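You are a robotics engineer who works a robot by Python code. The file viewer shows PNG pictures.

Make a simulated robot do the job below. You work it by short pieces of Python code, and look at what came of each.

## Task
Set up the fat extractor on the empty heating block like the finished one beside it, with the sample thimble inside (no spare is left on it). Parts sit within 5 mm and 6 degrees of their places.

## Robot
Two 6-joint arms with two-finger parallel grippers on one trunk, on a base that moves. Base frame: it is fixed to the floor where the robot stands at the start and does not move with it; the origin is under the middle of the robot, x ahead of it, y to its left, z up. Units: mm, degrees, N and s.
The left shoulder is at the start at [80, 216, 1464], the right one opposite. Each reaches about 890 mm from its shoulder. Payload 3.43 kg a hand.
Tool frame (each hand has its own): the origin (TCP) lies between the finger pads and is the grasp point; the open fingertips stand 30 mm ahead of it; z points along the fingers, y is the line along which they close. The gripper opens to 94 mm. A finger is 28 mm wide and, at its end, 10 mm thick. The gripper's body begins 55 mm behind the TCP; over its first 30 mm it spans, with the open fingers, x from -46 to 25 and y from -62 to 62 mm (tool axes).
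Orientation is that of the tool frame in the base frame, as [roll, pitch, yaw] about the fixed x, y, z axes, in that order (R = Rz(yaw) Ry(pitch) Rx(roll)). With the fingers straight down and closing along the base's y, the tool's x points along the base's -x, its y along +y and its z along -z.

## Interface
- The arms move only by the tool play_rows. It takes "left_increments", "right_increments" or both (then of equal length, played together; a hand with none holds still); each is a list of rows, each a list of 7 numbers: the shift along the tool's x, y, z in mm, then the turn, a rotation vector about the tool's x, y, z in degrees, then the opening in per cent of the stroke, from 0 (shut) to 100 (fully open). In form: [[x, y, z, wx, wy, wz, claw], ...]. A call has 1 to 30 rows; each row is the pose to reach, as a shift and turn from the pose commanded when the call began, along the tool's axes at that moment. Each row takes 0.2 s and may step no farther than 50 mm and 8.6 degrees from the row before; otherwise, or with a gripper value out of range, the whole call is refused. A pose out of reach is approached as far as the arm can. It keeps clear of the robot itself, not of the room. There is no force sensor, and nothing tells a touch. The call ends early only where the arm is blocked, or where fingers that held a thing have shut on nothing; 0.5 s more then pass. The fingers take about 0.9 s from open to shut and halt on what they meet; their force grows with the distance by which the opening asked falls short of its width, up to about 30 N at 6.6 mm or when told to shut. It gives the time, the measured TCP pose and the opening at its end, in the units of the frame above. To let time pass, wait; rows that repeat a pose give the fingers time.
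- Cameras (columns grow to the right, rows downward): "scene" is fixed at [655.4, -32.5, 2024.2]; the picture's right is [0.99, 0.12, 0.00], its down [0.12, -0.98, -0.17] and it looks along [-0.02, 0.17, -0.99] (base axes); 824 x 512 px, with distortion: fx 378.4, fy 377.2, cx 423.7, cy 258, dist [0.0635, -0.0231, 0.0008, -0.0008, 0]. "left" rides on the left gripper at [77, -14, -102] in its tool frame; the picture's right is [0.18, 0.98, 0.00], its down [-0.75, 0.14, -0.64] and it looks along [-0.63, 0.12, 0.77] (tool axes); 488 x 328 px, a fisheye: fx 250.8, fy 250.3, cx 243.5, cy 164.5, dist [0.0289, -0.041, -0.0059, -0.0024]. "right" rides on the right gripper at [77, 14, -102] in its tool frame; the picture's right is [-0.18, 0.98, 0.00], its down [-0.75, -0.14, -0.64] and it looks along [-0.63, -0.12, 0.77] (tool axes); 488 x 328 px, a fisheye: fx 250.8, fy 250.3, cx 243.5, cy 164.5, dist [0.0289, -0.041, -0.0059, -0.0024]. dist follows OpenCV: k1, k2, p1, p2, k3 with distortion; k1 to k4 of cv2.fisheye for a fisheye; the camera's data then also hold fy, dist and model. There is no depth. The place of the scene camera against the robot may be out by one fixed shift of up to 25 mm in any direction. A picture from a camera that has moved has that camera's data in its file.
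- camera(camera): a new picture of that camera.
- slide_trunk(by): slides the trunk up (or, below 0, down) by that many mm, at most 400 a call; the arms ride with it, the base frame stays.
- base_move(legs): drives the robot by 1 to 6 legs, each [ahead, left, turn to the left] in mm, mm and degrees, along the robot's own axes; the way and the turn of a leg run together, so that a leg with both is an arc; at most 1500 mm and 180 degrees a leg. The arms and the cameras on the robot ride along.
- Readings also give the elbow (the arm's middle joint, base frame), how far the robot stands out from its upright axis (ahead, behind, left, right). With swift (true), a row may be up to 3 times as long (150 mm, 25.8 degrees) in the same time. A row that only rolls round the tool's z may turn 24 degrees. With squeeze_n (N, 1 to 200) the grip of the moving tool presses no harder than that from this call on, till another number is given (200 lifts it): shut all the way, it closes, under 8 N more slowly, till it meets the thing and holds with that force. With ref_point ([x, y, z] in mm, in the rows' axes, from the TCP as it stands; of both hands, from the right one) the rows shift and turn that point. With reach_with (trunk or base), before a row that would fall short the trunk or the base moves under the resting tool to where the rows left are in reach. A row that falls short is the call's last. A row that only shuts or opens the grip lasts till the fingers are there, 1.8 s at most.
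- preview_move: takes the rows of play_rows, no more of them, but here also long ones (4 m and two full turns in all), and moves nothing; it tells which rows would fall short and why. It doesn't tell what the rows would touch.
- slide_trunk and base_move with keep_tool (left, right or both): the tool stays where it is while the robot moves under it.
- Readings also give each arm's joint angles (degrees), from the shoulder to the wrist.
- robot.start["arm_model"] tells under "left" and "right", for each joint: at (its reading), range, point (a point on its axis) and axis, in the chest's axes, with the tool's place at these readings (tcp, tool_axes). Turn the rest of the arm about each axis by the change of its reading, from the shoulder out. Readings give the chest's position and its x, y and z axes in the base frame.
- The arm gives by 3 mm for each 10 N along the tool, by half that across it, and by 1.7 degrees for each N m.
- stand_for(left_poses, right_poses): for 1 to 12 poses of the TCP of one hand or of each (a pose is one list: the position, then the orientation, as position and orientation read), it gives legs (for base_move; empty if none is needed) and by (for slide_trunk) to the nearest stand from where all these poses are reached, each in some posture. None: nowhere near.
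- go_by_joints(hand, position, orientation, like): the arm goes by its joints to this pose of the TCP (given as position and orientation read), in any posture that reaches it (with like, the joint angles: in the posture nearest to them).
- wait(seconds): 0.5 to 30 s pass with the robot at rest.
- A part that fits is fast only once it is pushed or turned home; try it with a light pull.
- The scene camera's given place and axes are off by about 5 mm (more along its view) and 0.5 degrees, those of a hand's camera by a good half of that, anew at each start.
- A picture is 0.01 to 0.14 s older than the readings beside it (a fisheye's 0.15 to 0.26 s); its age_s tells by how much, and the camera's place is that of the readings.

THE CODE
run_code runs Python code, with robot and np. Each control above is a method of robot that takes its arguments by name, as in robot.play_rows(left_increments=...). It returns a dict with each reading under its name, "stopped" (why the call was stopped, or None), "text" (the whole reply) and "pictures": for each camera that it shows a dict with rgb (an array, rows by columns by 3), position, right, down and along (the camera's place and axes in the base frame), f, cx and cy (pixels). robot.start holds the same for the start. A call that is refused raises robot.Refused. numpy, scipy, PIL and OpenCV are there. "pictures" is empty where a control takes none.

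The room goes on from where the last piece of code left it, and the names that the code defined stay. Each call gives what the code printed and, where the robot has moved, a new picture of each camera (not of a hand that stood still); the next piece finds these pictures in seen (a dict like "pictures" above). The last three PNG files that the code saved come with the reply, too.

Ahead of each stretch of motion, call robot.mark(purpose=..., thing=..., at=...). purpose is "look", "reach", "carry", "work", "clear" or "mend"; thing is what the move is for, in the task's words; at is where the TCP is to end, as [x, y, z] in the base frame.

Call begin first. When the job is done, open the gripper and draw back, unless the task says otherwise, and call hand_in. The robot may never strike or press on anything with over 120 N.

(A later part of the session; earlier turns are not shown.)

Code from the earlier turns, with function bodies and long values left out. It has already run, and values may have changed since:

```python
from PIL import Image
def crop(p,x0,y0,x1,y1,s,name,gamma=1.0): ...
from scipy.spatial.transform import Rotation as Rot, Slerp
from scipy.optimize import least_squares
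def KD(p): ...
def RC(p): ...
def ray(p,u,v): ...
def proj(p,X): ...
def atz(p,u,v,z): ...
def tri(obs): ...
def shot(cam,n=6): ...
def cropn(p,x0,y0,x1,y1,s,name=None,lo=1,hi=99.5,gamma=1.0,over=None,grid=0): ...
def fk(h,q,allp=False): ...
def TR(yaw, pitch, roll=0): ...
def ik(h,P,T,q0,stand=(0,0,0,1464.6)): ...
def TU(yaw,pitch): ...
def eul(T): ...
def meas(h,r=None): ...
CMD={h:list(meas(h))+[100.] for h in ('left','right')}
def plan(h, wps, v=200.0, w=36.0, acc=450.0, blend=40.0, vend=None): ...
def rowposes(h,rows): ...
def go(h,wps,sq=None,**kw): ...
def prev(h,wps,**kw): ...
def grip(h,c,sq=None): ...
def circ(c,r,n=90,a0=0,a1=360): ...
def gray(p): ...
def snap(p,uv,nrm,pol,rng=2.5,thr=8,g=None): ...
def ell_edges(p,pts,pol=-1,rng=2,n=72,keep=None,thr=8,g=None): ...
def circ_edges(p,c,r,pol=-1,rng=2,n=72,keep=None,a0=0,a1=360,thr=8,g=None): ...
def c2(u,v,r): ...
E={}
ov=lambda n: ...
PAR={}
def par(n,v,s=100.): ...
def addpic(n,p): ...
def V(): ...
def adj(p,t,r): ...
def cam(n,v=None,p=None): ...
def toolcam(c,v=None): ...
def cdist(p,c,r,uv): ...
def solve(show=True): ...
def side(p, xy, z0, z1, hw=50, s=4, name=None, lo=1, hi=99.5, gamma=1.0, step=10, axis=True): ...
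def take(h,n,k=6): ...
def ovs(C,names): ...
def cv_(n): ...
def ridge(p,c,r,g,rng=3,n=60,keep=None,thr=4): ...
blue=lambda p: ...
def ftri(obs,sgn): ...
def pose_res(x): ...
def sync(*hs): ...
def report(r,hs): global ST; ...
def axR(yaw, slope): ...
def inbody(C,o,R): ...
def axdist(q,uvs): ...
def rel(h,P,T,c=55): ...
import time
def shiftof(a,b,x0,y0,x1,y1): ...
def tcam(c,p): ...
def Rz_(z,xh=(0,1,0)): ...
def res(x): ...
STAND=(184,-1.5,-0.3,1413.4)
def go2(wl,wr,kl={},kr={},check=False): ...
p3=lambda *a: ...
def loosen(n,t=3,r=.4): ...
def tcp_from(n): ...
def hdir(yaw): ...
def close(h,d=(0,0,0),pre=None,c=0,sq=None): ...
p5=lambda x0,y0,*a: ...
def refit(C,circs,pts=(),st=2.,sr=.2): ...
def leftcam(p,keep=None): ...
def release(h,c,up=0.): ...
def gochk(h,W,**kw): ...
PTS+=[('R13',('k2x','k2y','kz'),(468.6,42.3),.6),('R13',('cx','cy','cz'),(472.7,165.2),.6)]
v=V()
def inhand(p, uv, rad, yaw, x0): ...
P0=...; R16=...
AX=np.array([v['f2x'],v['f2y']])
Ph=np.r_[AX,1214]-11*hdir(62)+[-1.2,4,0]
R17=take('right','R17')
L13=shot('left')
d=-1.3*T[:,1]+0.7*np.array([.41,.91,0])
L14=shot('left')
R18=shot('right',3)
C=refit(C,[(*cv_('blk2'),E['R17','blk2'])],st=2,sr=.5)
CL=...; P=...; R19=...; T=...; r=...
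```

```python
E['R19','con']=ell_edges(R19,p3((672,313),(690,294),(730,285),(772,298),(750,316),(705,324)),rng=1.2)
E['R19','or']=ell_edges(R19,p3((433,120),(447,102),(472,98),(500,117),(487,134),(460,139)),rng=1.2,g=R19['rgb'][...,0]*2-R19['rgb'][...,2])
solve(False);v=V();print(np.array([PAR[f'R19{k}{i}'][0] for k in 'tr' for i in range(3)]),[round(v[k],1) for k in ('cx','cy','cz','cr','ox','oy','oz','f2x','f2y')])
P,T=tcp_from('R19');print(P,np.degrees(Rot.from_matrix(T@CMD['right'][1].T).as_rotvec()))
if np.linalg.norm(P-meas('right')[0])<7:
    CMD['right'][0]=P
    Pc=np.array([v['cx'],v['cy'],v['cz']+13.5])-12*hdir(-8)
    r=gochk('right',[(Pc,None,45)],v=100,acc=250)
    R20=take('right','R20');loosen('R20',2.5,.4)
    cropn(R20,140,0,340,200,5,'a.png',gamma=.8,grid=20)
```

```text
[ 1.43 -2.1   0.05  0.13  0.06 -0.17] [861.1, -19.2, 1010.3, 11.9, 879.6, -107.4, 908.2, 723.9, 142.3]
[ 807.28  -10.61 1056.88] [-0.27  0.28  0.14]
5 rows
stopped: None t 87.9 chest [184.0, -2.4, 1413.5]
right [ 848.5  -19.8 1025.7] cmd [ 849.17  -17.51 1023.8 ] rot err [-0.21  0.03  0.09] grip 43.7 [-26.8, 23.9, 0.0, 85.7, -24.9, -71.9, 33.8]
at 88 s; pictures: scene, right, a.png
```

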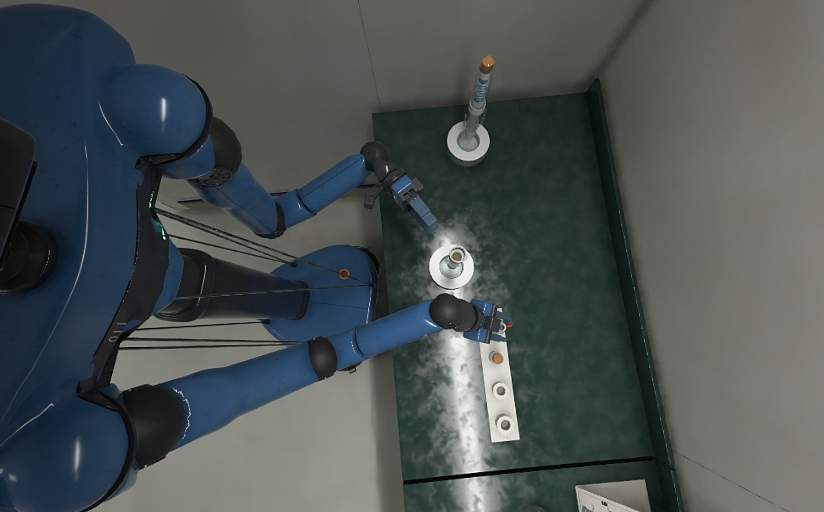

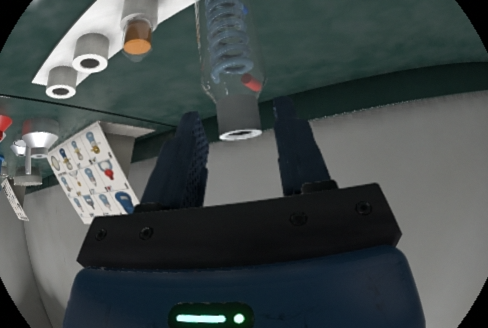

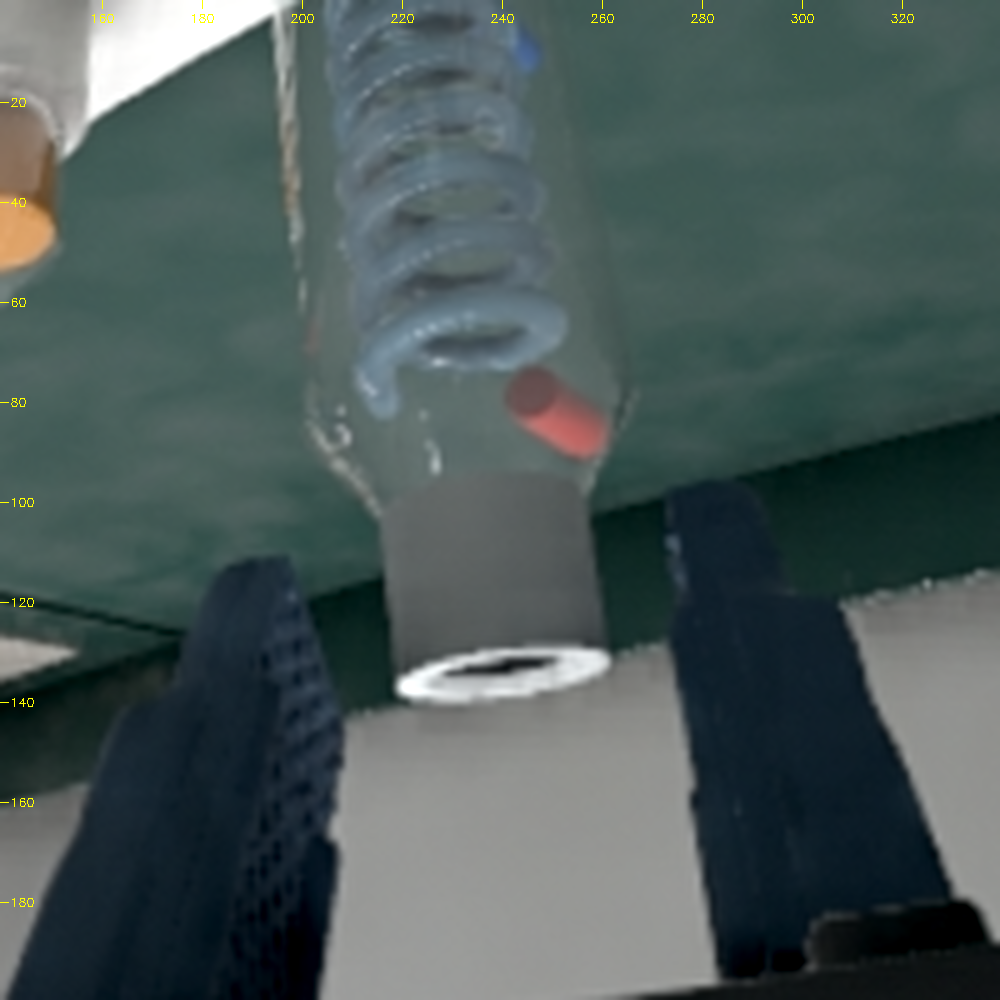

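```python
e=ell_edges(R20,p5(140,0,(395,688),(430,663),(510,647),(580,645),(612,661),(570,686),(480,702),(420,703)),rng=1.2)
dc=inhand(R20,e,v['cr'],-8,12*hdir(-8)-[0,0,13])
if abs(dc@hdir(-8)-12)<4 and abs(dc[2]+13.5)<2.5:
    r=close('right',(dc@hdir(82)+.7)*hdir(82)+[0,0,dc[2]+13.3],pre=37,c=0)
    time.sleep(.4);R21=shot('right',3)
    if 22<r['right_grip_width']<24.2:
        robot.mark(purpose='carry',thing='condenser',at=[722,130,1243])
        P0=CMD['right'][0].copy();r=go('right',[(P0+[0,0,16],None,None)],v=60,acc=150)
        R22=shot('right',3);print(shiftof(R21,R22,222,120,252,144),shiftof(R21,R22,210,30,250,95))
        Image.fromarray(np.hstack([cropn(p,180,0,300,180,4,grid=20,gamma=.8) for p in (R20,R21,R22)])).save('a.png')
```

```text
h,lat,v [ 13.3    0.74 -11.98] 0.21
stopped: None t 89.0 chest [183.9, -2.4, 1413.5]
right [ 847.2  -17.5 1027.7] cmd [ 849.37  -16.08 1025.12] rot err [-0.2   0.13  0.19] grip 22.9 [-27.0, 24.2, 0.0, 85.7, -25.1, -72.2, 33.9]
4 rows
stopped: None t 90.2 chest [184.4, -2.4, 1413.4]
right [ 847.3  -17.6 1042.1] cmd [ 849.37  -16.08 1041.12] rot err [-0.13  0.12  0.16] grip 22.9 [-27.0, 24.8, 0.0, 87.9, -24.7, -74.7, 32.7]
(0.976, array([-0.27,  0.14], dtype=float32)) (0.981, array([-0.,  0.], dtype=float32))
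at 90 s; pictures: scene, right, a.png
```

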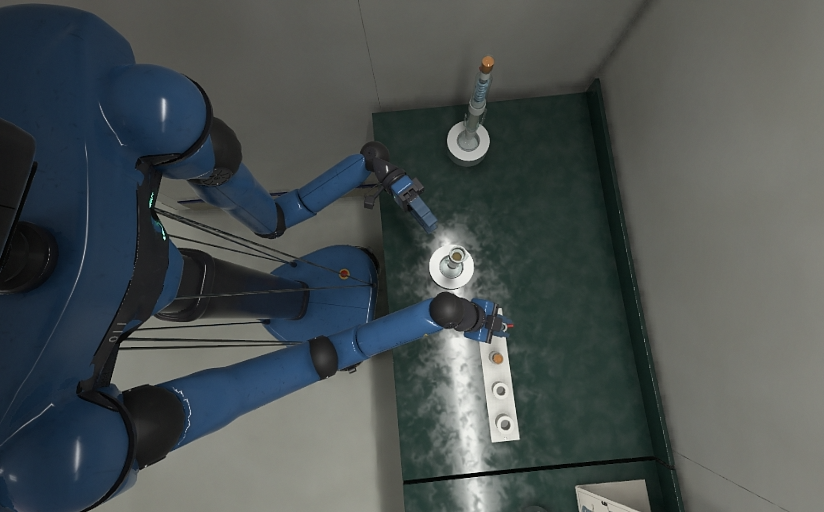

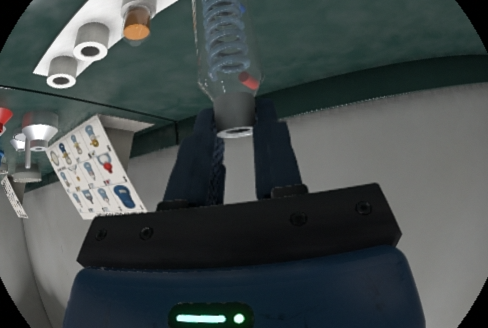

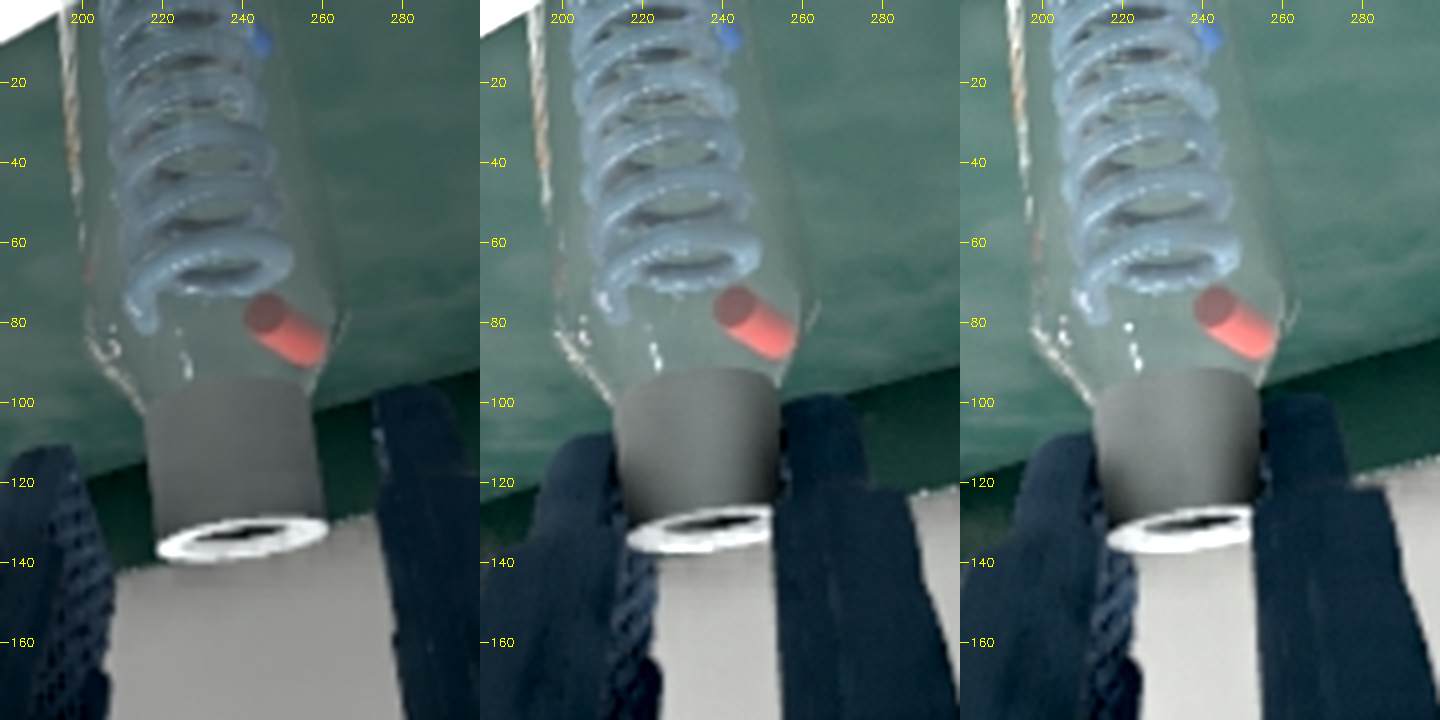

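```python
print(ik('right',(722,129,1285),TU(82,45),[0,30,0,60,0,-60,0],STAND))
r=gochk('right',[(P0+[0,0,85],None,None),((815,15,1185),TU(35,45),None),((762,58,1245),TU(82,45),None)],v=130,acc=220,blend=[35,70])
R23=take('right','R23');loosen('R23',2.5,.5);L17=shot('left');CL=leftcam(L17);S11=shot('scene',4)
print(shiftof(R22,R23,222,120,252,144),shiftof(R22,R23,210,30,250,95))
cropn(R23,170,0,420,200,6,'a.png',gamma=.8,grid=10,over=ovs(cam('R23'),['blk2'])+[(proj(cam('R23'),circ((*AX,1105),21)),(255,0,0))])
cropn(L17,120,0,300,120,8,'b.png',grid=10)
```

```text
(array([ -25.11,   44.75,    0.  ,  102.62,   40.18, -112.9 ,  -29.45]), 4.276373948180666e-13)
18 rows
stopped: None t 94.3 chest [184.5, -2.3, 1413.5]
right [ 759.1   56.3 1245. ] cmd [ 762.   58. 1245.] rot err [-0.01 -0.07  0.23] grip 22.9 [-15.9, 41.2, 0.0, 100.2, 44.5, -112.2, -38.4]
refit [-0.49  0.11 -0.02 -0.01 -0.2   0.01] 0.13
(0.944, array([-0.73, -0.1 ], dtype=float32)) (0.515, array([ 1.05, -0.45], dtype=float32))
at 94 s; pictures: scene, right, a.png, b.png
```

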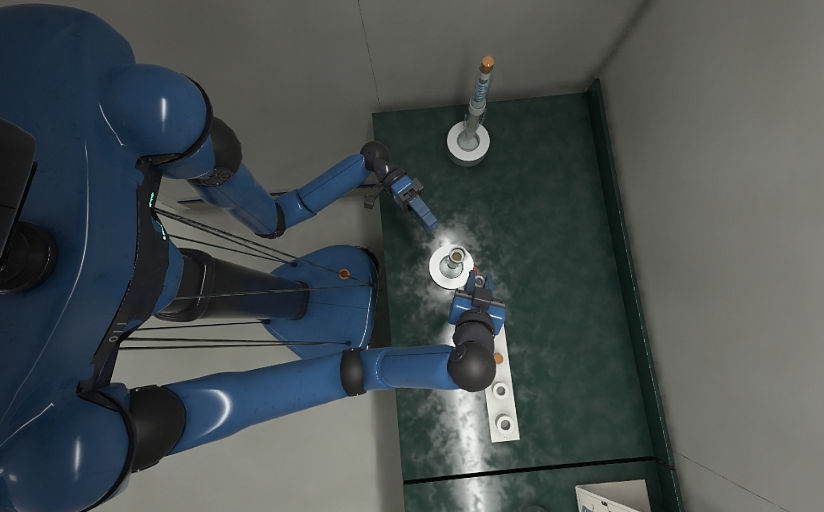

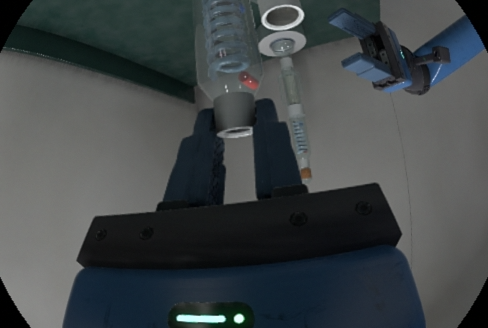

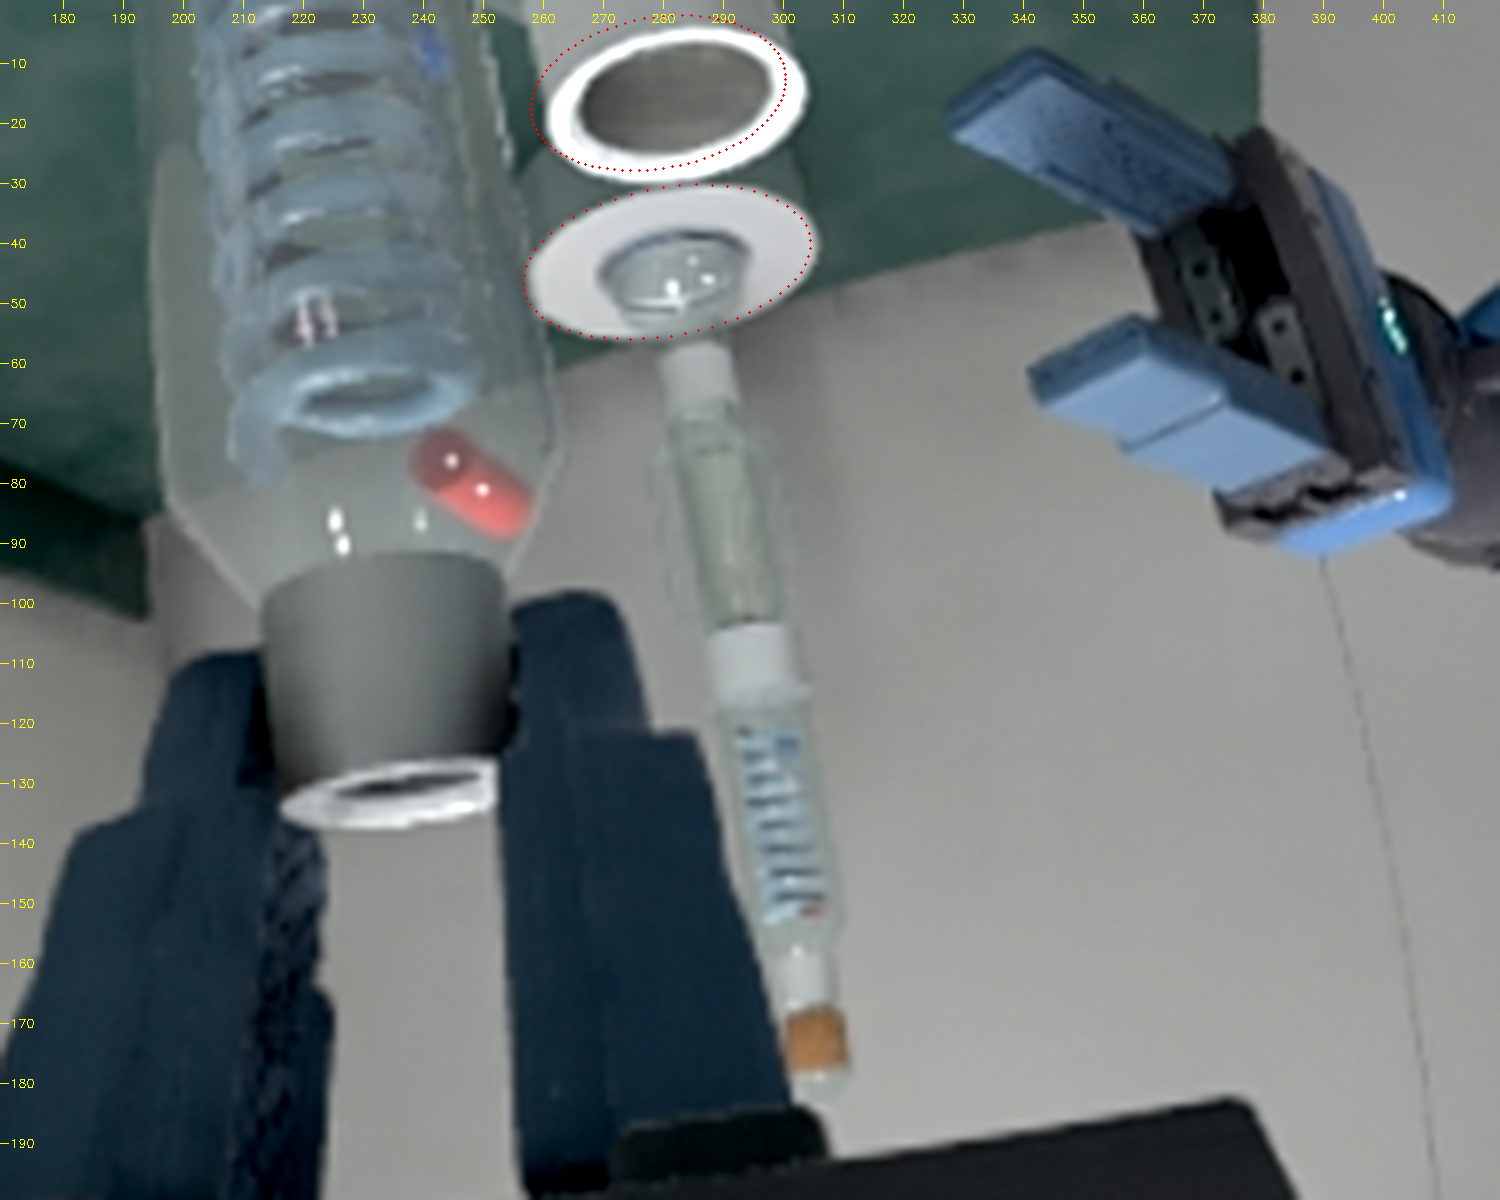

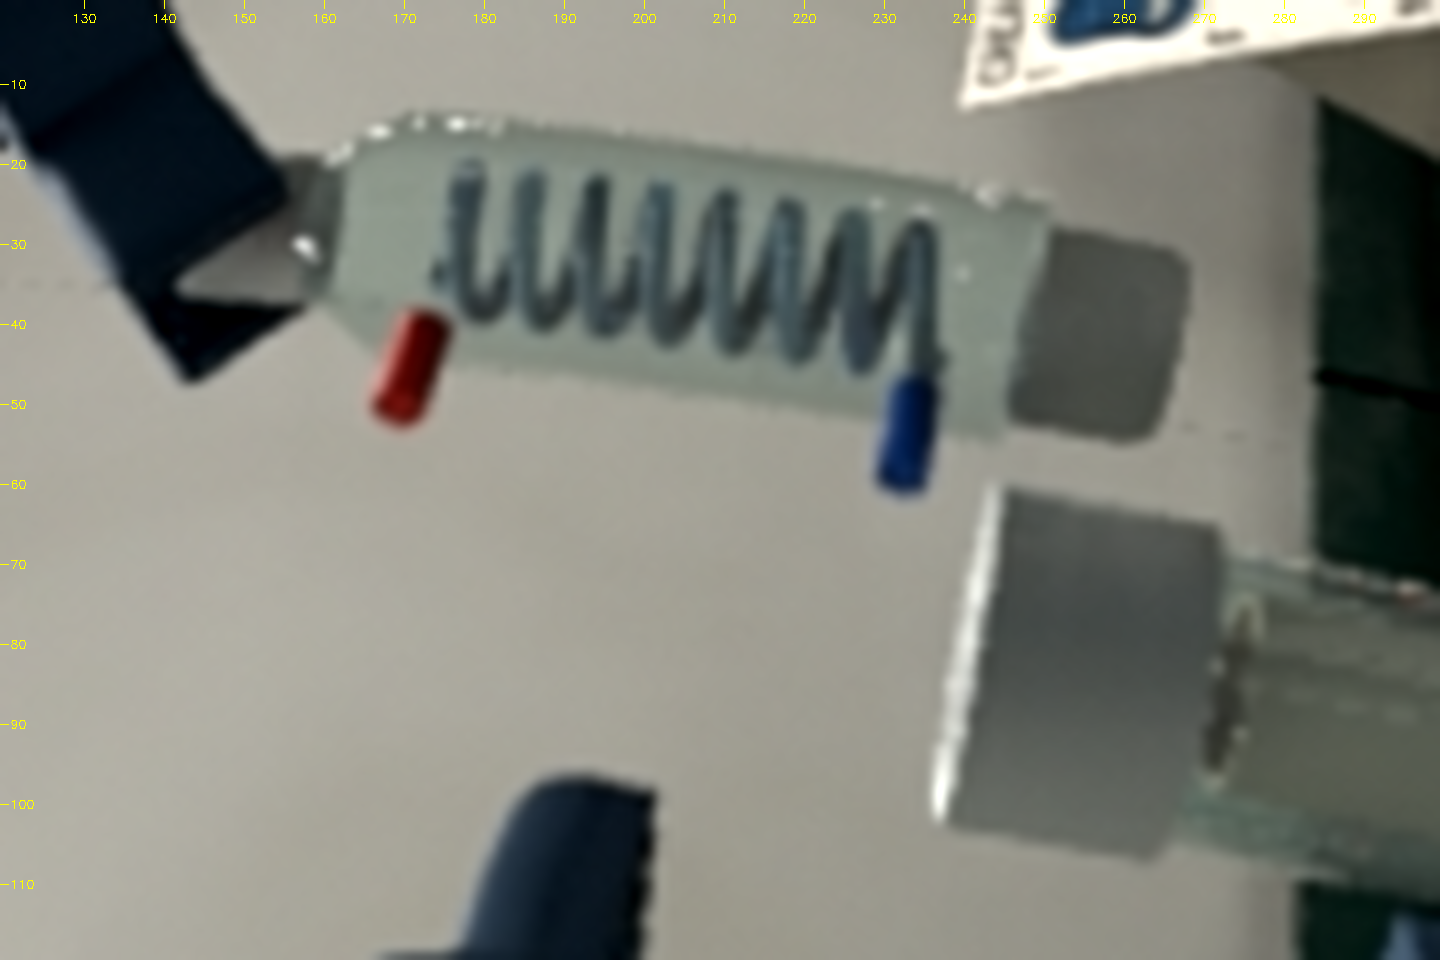

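```python
p6=lambda x0,y0,*a:np.array(a)/6+[x0-.5,y0-.5]
M,err=tri([(cam('S0'),457.3,253.6),(CL,240.5,81.3)]);print('mouth',M,err)
em=ell_edges(R23,p6(170,0,(547,122),(580,65),(650,32),(720,26),(785,50),(808,92),(770,145),(690,176),(610,175)),rng=1.5)
eb=circ_edges(cam('R23'),*cv_('blk2'),rng=2,keep=lambda u,v:not(272<u<295 and v>48) and not(272<u<292 and v<34))
CR=refit(cam('R23'),[(M,v['er'],em),(*cv_('blk2'),eb)],st=3,sr=.4);CM23=CR
tc=toolcam('R');T=RC(CR)@RC(tc).T;P=CR['position']-T@tc['position'];print(P,np.degrees(Rot.from_matrix(T@CMD['right'][1].T).as_rotvec()))
print('top by hand',P+13.3*hdir(82)-.7*hdir(172)-[0,0,13.3])
sR=[(p6(170,0,(263,620),(270,700),(505,590),(512,650)),11.9),(p6(170,0,(138,60),(147,250),(162,450),(503,70),(530,230),(557,400)),None)]
p8=lambda *a:np.array(a)/8+[119.5,-.5]
sL=[(p8((300,155),(260,302)),11.9),(p8((1080,231),(1140,242),(1040,427),(1100,439)),None)]
et=ell_edges(R23,p6(170,0,(280,810),(320,782),(400,762),(480,760),(533,778),(480,810),(390,827),(320,826)),rng=1.2,keep=lambda u,v:u<250)
def res(x):
    R=Rz_([x[3],x[4],1]);a=inbody(CR,x[:3],R);b=inbody(CL,x[:3],R)
    return np.r_[axdist(a,sR[0][0])-11.9,(axdist(a,sR[1][0])-x[5])*.6,axdist(b,sL[0][0])-11.9,axdist(b,sL[1][0])-x[6],(cdist(a,(0,0,0),11.9,et)-.27)*.2]
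rr=least_squares(res,[763,68,1231,0,0,19,15.5]);print(rr.x,np.degrees(rr.x[3:5]),rr.fun[:16])
ctop=rr.x[:3];cax=Rz_([*rr.x[3:5],1])[:,2];cbot=ctop-153*cax;print('bottom',cbot)
Image.fromarray(np.hstack([side(CL,cbot[:2],1040,1290,45,4),side(CR,(v['mx'],v['my']),1040,1290,45,4)])).save('a.png')
```

```text
mouth [ 724.16  142.79 1103.72] [0.1, 0.1]
refit [-3.75 -3.3  -2.23 -0.33  0.08  0.04] 0.19
[ 761.44   54.67 1241.78] [ 0.16 -0.09  0.28]
top by hand [ 763.98   67.74 1228.48]
[ 764.21   68.67 1228.02    0.01   -0.     20.34   15.43] [ 0.36 -0.06] [-0.08  0.04  0.08 -0.08  0.05  0.07 -0.04  0.19 -0.04 -0.23 -0.14 -0.09 -0.07  0.1  -0.05  0.02]
bottom [ 763.25   68.83 1075.03]
cam [ 506.08  241.06 1118.58] dist 309.5 right [-0.56 -0.83]
cam [ 728.    -66.62 1259.39] dist 607.7 right [ 1.   -0.01]
at 94 s; pictures: a.png
```

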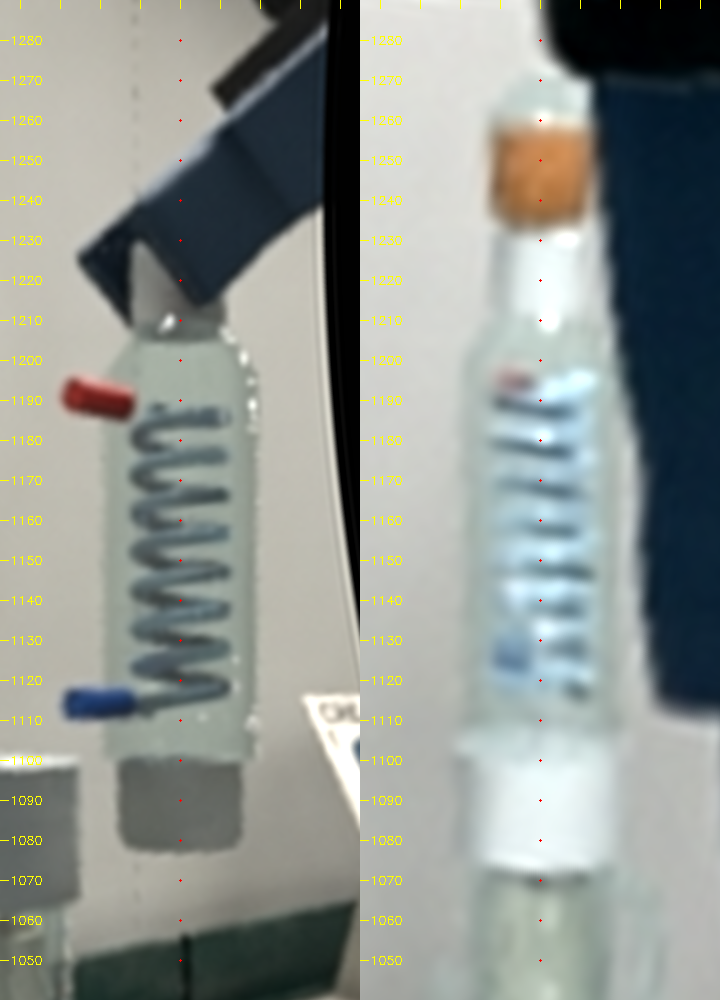

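```python
CMD['right'][0]=P.copy()
d=np.r_[M[:2]-(cbot[:2]*.7+ctop[:2]*.3),32.]
r=gochk('right',[(P+[-4,8,41],None,None),(P+[d[0],d[1],42],None,None),(P+d,None,None)],v=90,acc=200,blend=[22,10])
L18=shot('left');CL=leftcam(L18);R24=shot('right',4);S12=shot('scene',4)
side(CL,M[:2],1060,1290,45,5,'a.png')
cropn(S12,435,220,485,280,16,'b.png',grid=5,gamma=1.3,over=[(proj(cam('S0'),circ((M[0]+.7,M[1],1260),11.9)),(255,0,0))])
```

```text
9 rows
stopped: None t 96.6 chest [184.3, -2.3, 1413.5]
right [ 720.6  129.6 1280.9] cmd [ 722.06  128.68 1273.78] rot err [-0.01 -0.07  0.13] grip 22.9 [-25.5, 44.1, 0.0, 102.9, 39.9, -112.5, -29.7]
refit [-0.48  0.03  0.19 -0.01 -0.2   0.01] 0.13
cam [ 506.27  240.96 1118.55] dist 239.0 right [-0.41 -0.91]
at 97 s; pictures: scene, right, a.png, b.png
```

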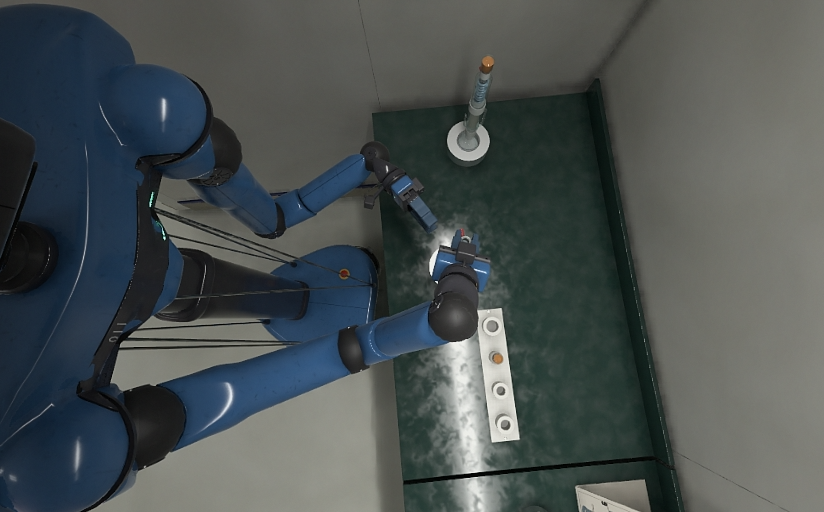

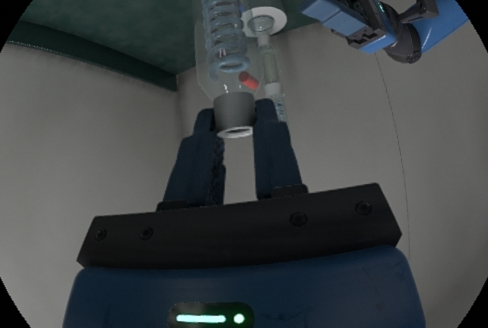

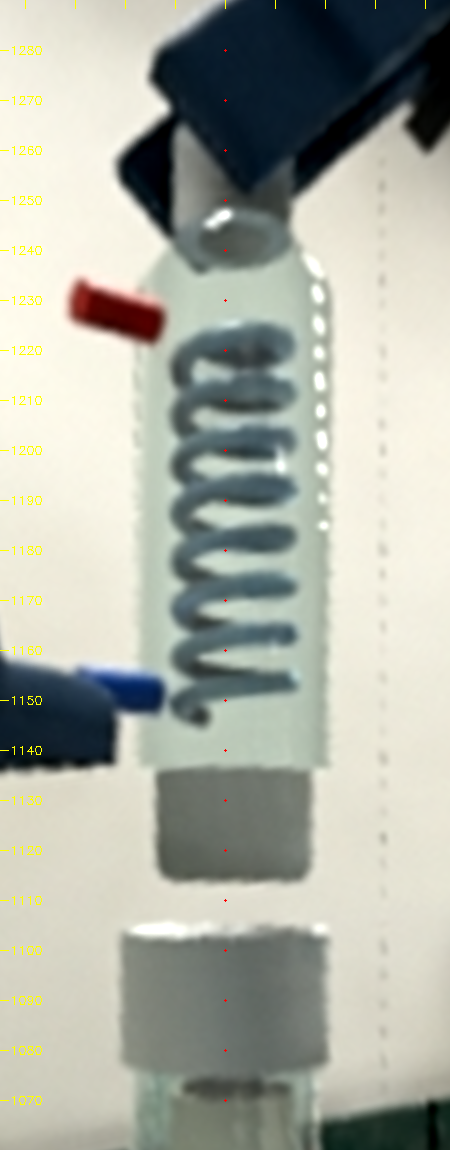

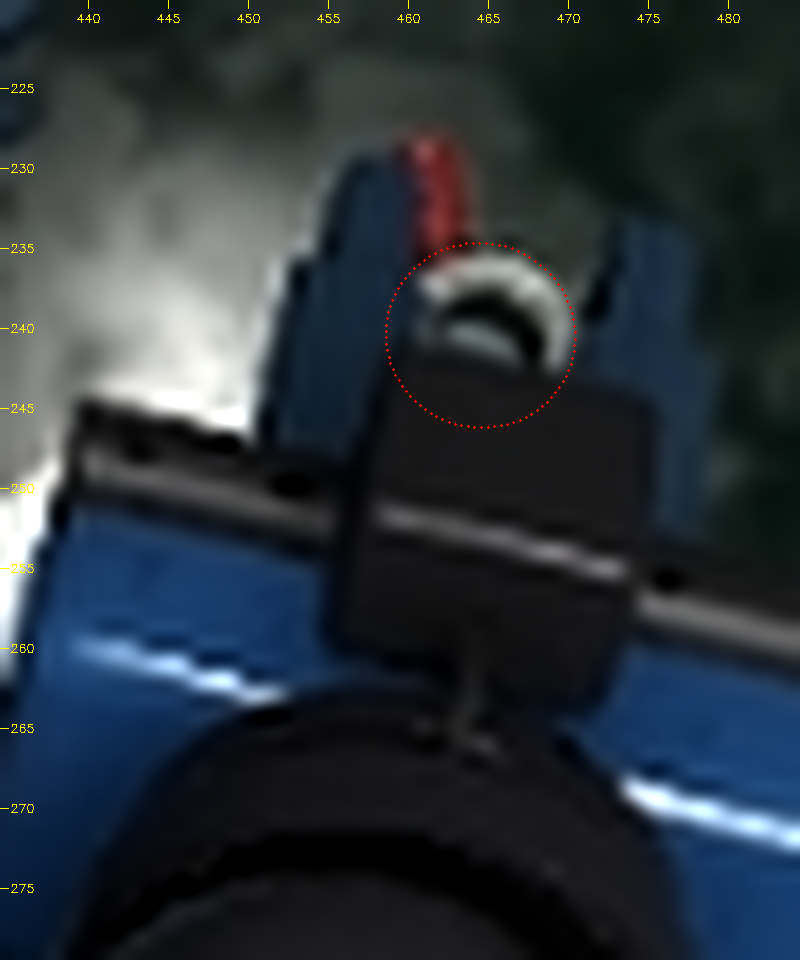

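```python
P=CMD['right'][0];d=np.array([.3,1.9,0])
r=gochk('right',[(P+d+[0,0,-4],None,None),(P+d+[0,0,-33.5],None,None)],v=25,acc=60,blend=2)
L19=shot('left');CL=leftcam(L19);R25=shot('right',4);print(shiftof(R24,R25,222,120,252,144))
Image.fromarray(np.hstack([side(CL,M[:2],940,1290,45,3),side(CM23,(v['mx'],v['my']),940,1290,45,3)])).save('a.png')
```

```text
9 rows
stopped: None t 98.6 chest [182.1, -2.3, 1414.5]
right [ 719.1  131.8 1248.1] cmd [ 722.36  130.58 1240.28] rot err [ 0.08 -0.15 -0.04] grip 22.9 [-25.6, 40.3, 0.0, 102.7, 38.9, -109.3, -32.4]
refit [-0.51  0.1   0.05 -0.01 -0.2   0.01] 0.14
(0.995, array([0.11, 0.02], dtype=float32))
cam [ 506.14  241.06 1118.59] dist 239.1 right [-0.41 -0.91]
cam [ 728.    -66.62 1259.39] dist 607.7 right [ 1.   -0.01]
at 99 s; pictures: scene, right, a.png
```

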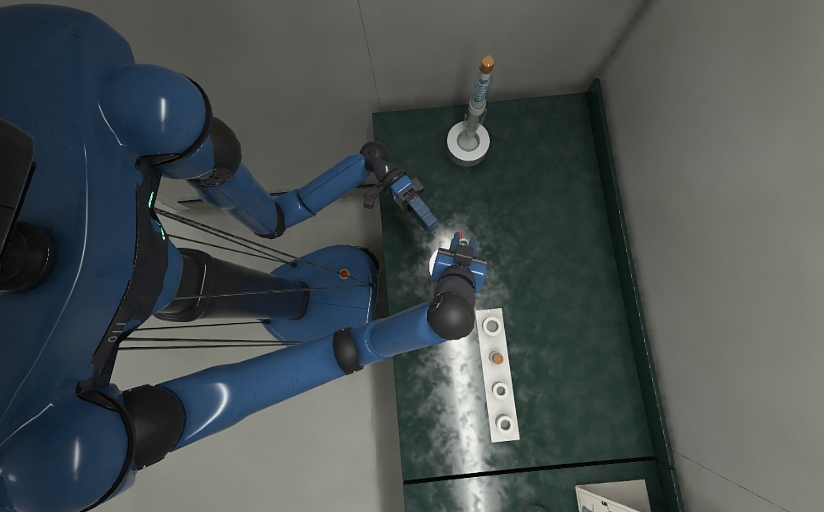

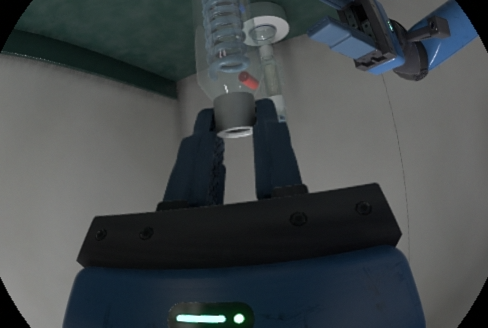

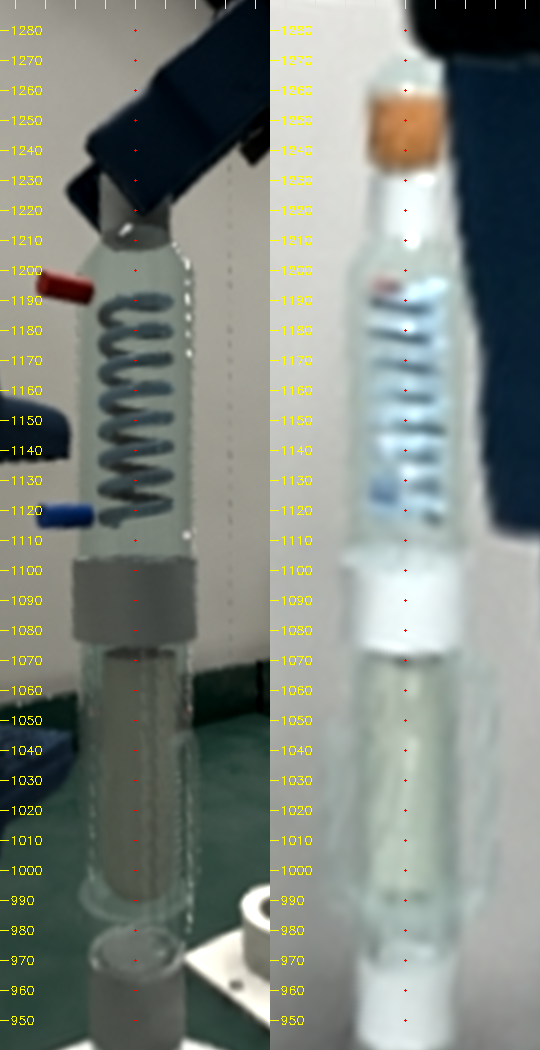

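```python
robot.mark(purpose='clear',thing='condenser',at=[716,75,1262])
r=release('right',48)
R26=shot('right',4)
if r['right_grip_width']>40:
    P,T,_=CMD['right']
    Po=np.array([v['ox'],v['oy'],v['oz']+9])-13.5*hdir(25)
    robot.mark(purpose='reach',thing='drying tube',at=Po.round(1).tolist())
    r=gochk('right',[(P-65*hdir(82)+[0,0,18],None,None),(Po-45*hdir(25)+[0,-3,32],TU(25,40),54)],v=210,acc=300,blend=32)
    R27=take('right','R27');loosen('R27',2.5,.4);L20=shot('left');S13=shot('scene',6);CL=leftcam(L20)
    cropn(R27,0,0,488,328,3,'a.png',gamma=.8,grid=20,over=ovs(cam('R27'),['or']))
    Image.fromarray(np.hstack([side(CL,M[:2],940,1290,45,3),side(CM23,(v['mx'],v['my']),940,1290,45,3)])).save('b.png')
    cropn(S13,435,220,485,280,16,'c.png',grid=5,gamma=1.5,over=[(proj(cam('S0'),circ((M[0],M[1],1231),11.9)),(255,0,0))])
```

```text
stopped: None t 99.7 chest [182.4, -2.2, 1414.3]
right [ 719.5  132.1 1245. ] cmd [ 722.36  130.58 1240.28] rot err [ 0.08 -0.15  0.06] grip 44.8 [-25.6, 39.9, 0.0, 102.8, 38.9, -109.0, -32.6]
14 rows
stopped: None t 103.0 chest [184.5, -1.4, 1414.8]
right [ 823.8 -133.   954. ] cmd [ 826.57 -135.17  949.15] rot err [-0.08  0.18  0.2 ] grip 51.1 [-2.9, 10.3, 0.0, 90.3, 21.2, -54.9, -27.7]
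refit [-0.47  0.11  0.1  -0.02 -0.2   0.01] 0.14
cam [ 506.19  241.05 1118.54] dist 239.1 right [-0.41 -0.91]
cam [ 728.    -66.62 1259.39] dist 607.7 right [ 1.   -0.01]
at 103 s; pictures: scene, right, a.png, b.png, c.png
```

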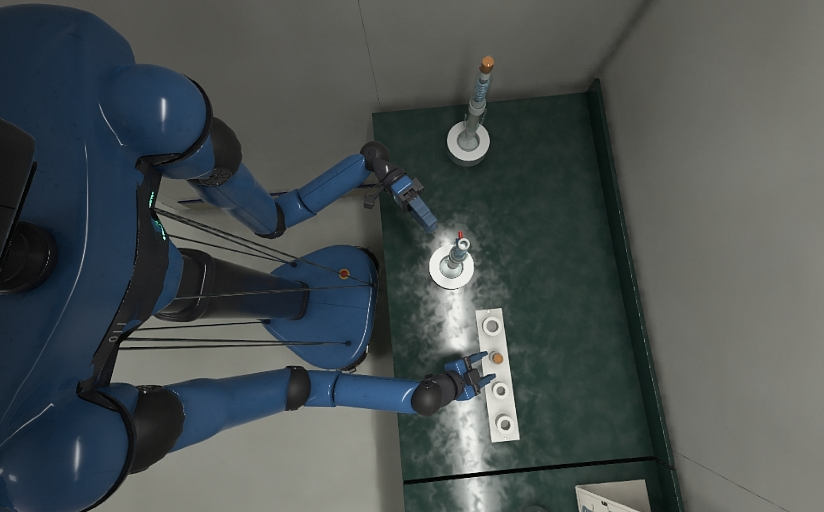

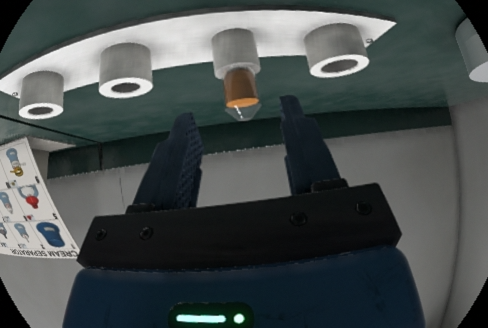

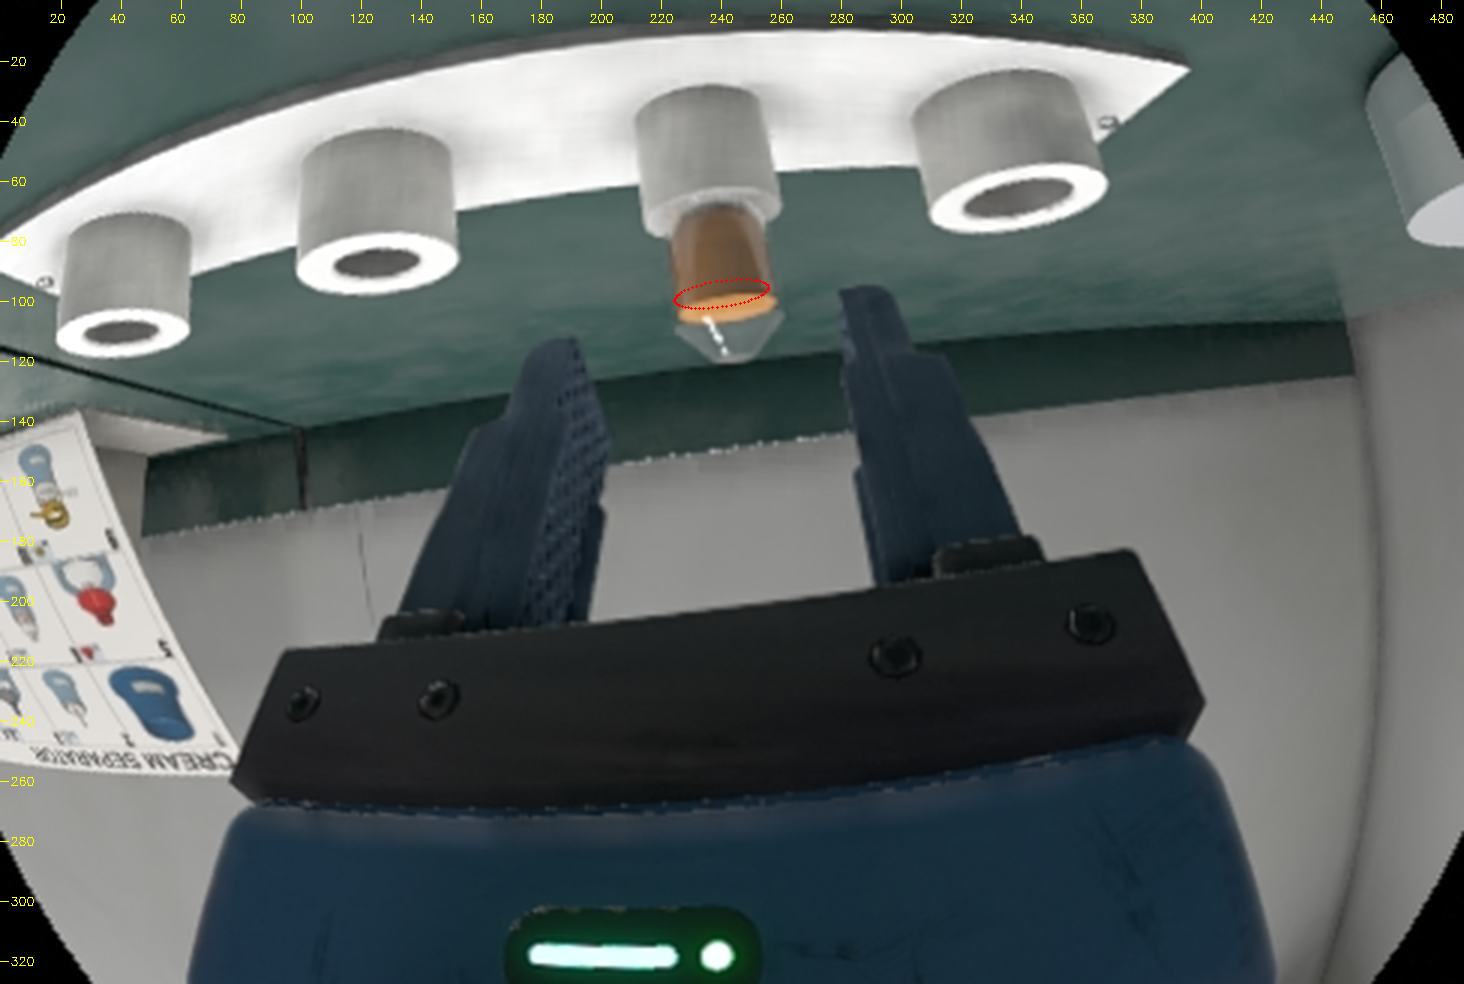

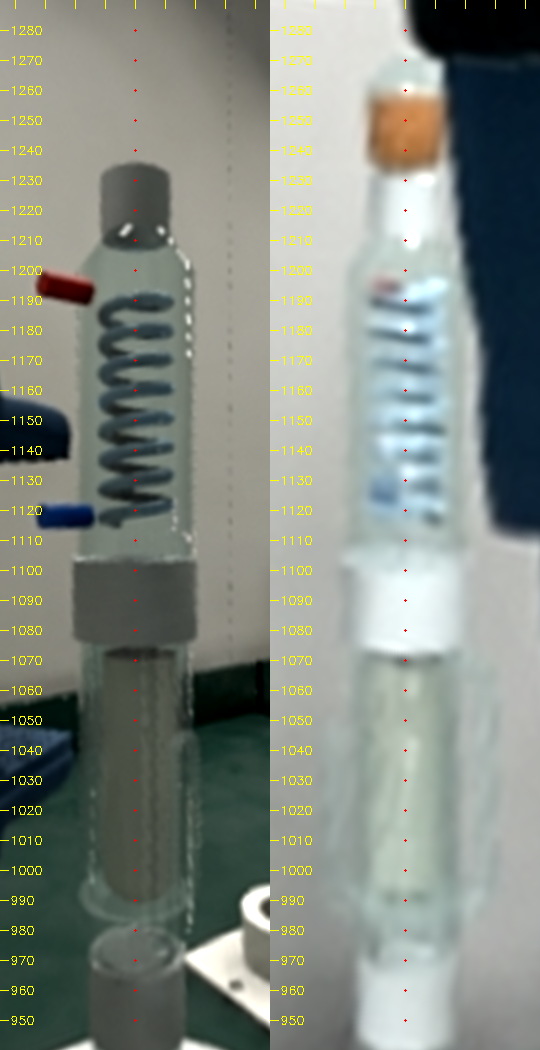

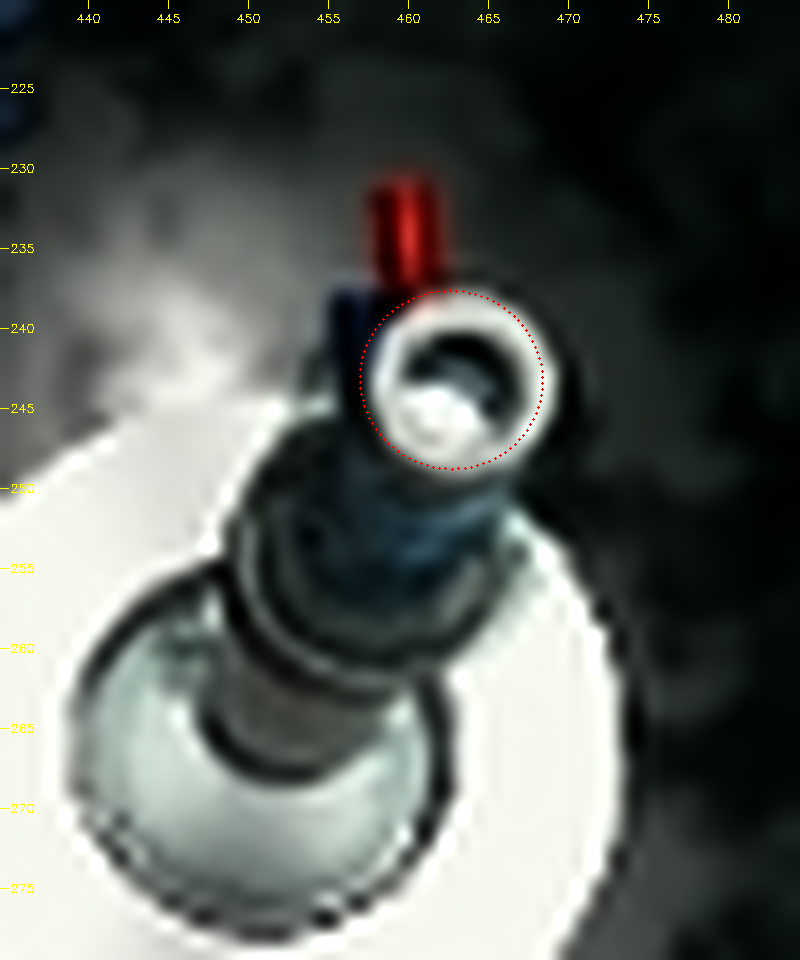

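```python
og=lambda p:p['rgb'][...,0]*2-p['rgb'][...,2]
E['R27','or']=ell_edges(R27,p3((678,316),(695,301),(735,292),(779,301),(758,316),(712,323)),rng=1.2,g=og(R27))
PTS+=[('R27',('k2x','k2y','kz'),(397.2,22.6),.6)]
solve(False);v=V();print(np.array([PAR[f'R27{k}{i}'][0] for k in 'tr' for i in range(3)]),[round(v[k],1) for k in ('ox','oy','oz','orr','f2x','f2y')])
P,T=tcp_from('R27');print(P,np.degrees(Rot.from_matrix(T@CMD['right'][1].T).as_rotvec()))
side(cam('R27'),(v['ox'],v['oy']),840,940,35,8,'b.png')
if np.linalg.norm(P-meas('right')[0])<7:
    CMD['right'][0]=P
    Po=np.array([v['ox'],v['oy'],v['oz']+10])-12.5*hdir(25)+1.0*hdir(115)
    r=gochk('right',[(Po,None,48)],v=100,acc=250)
    R28=shot('right')
    cropn(R28,140,0,340,200,5,'a.png',gamma=.8,grid=20)
```

```text
[-1.42 -3.13 -0.13  0.15  0.06 -0.13] [879.4, -107.3, 908.3, 12.1, 723.8, 142.3]
[ 825.11 -133.28  949.6 ] [-0.19  0.28  0.27]
cam [ 704.17 -171.79  957.43] dist 186.7 right [ 0.35 -0.94]
5 rows
stopped: None t 104.3 chest [184.5, -1.3, 1414.8]
right [ 867.5 -111.7  923.1] cmd [ 867.61 -111.71  918.34] rot err [-0.08  0.18  0.1 ] grip 44.2 [-5.2, 17.6, 0.0, 74.7, 21.7, -46.5, -28.7]
at 104 s; pictures: scene, right, b.png, a.png
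```

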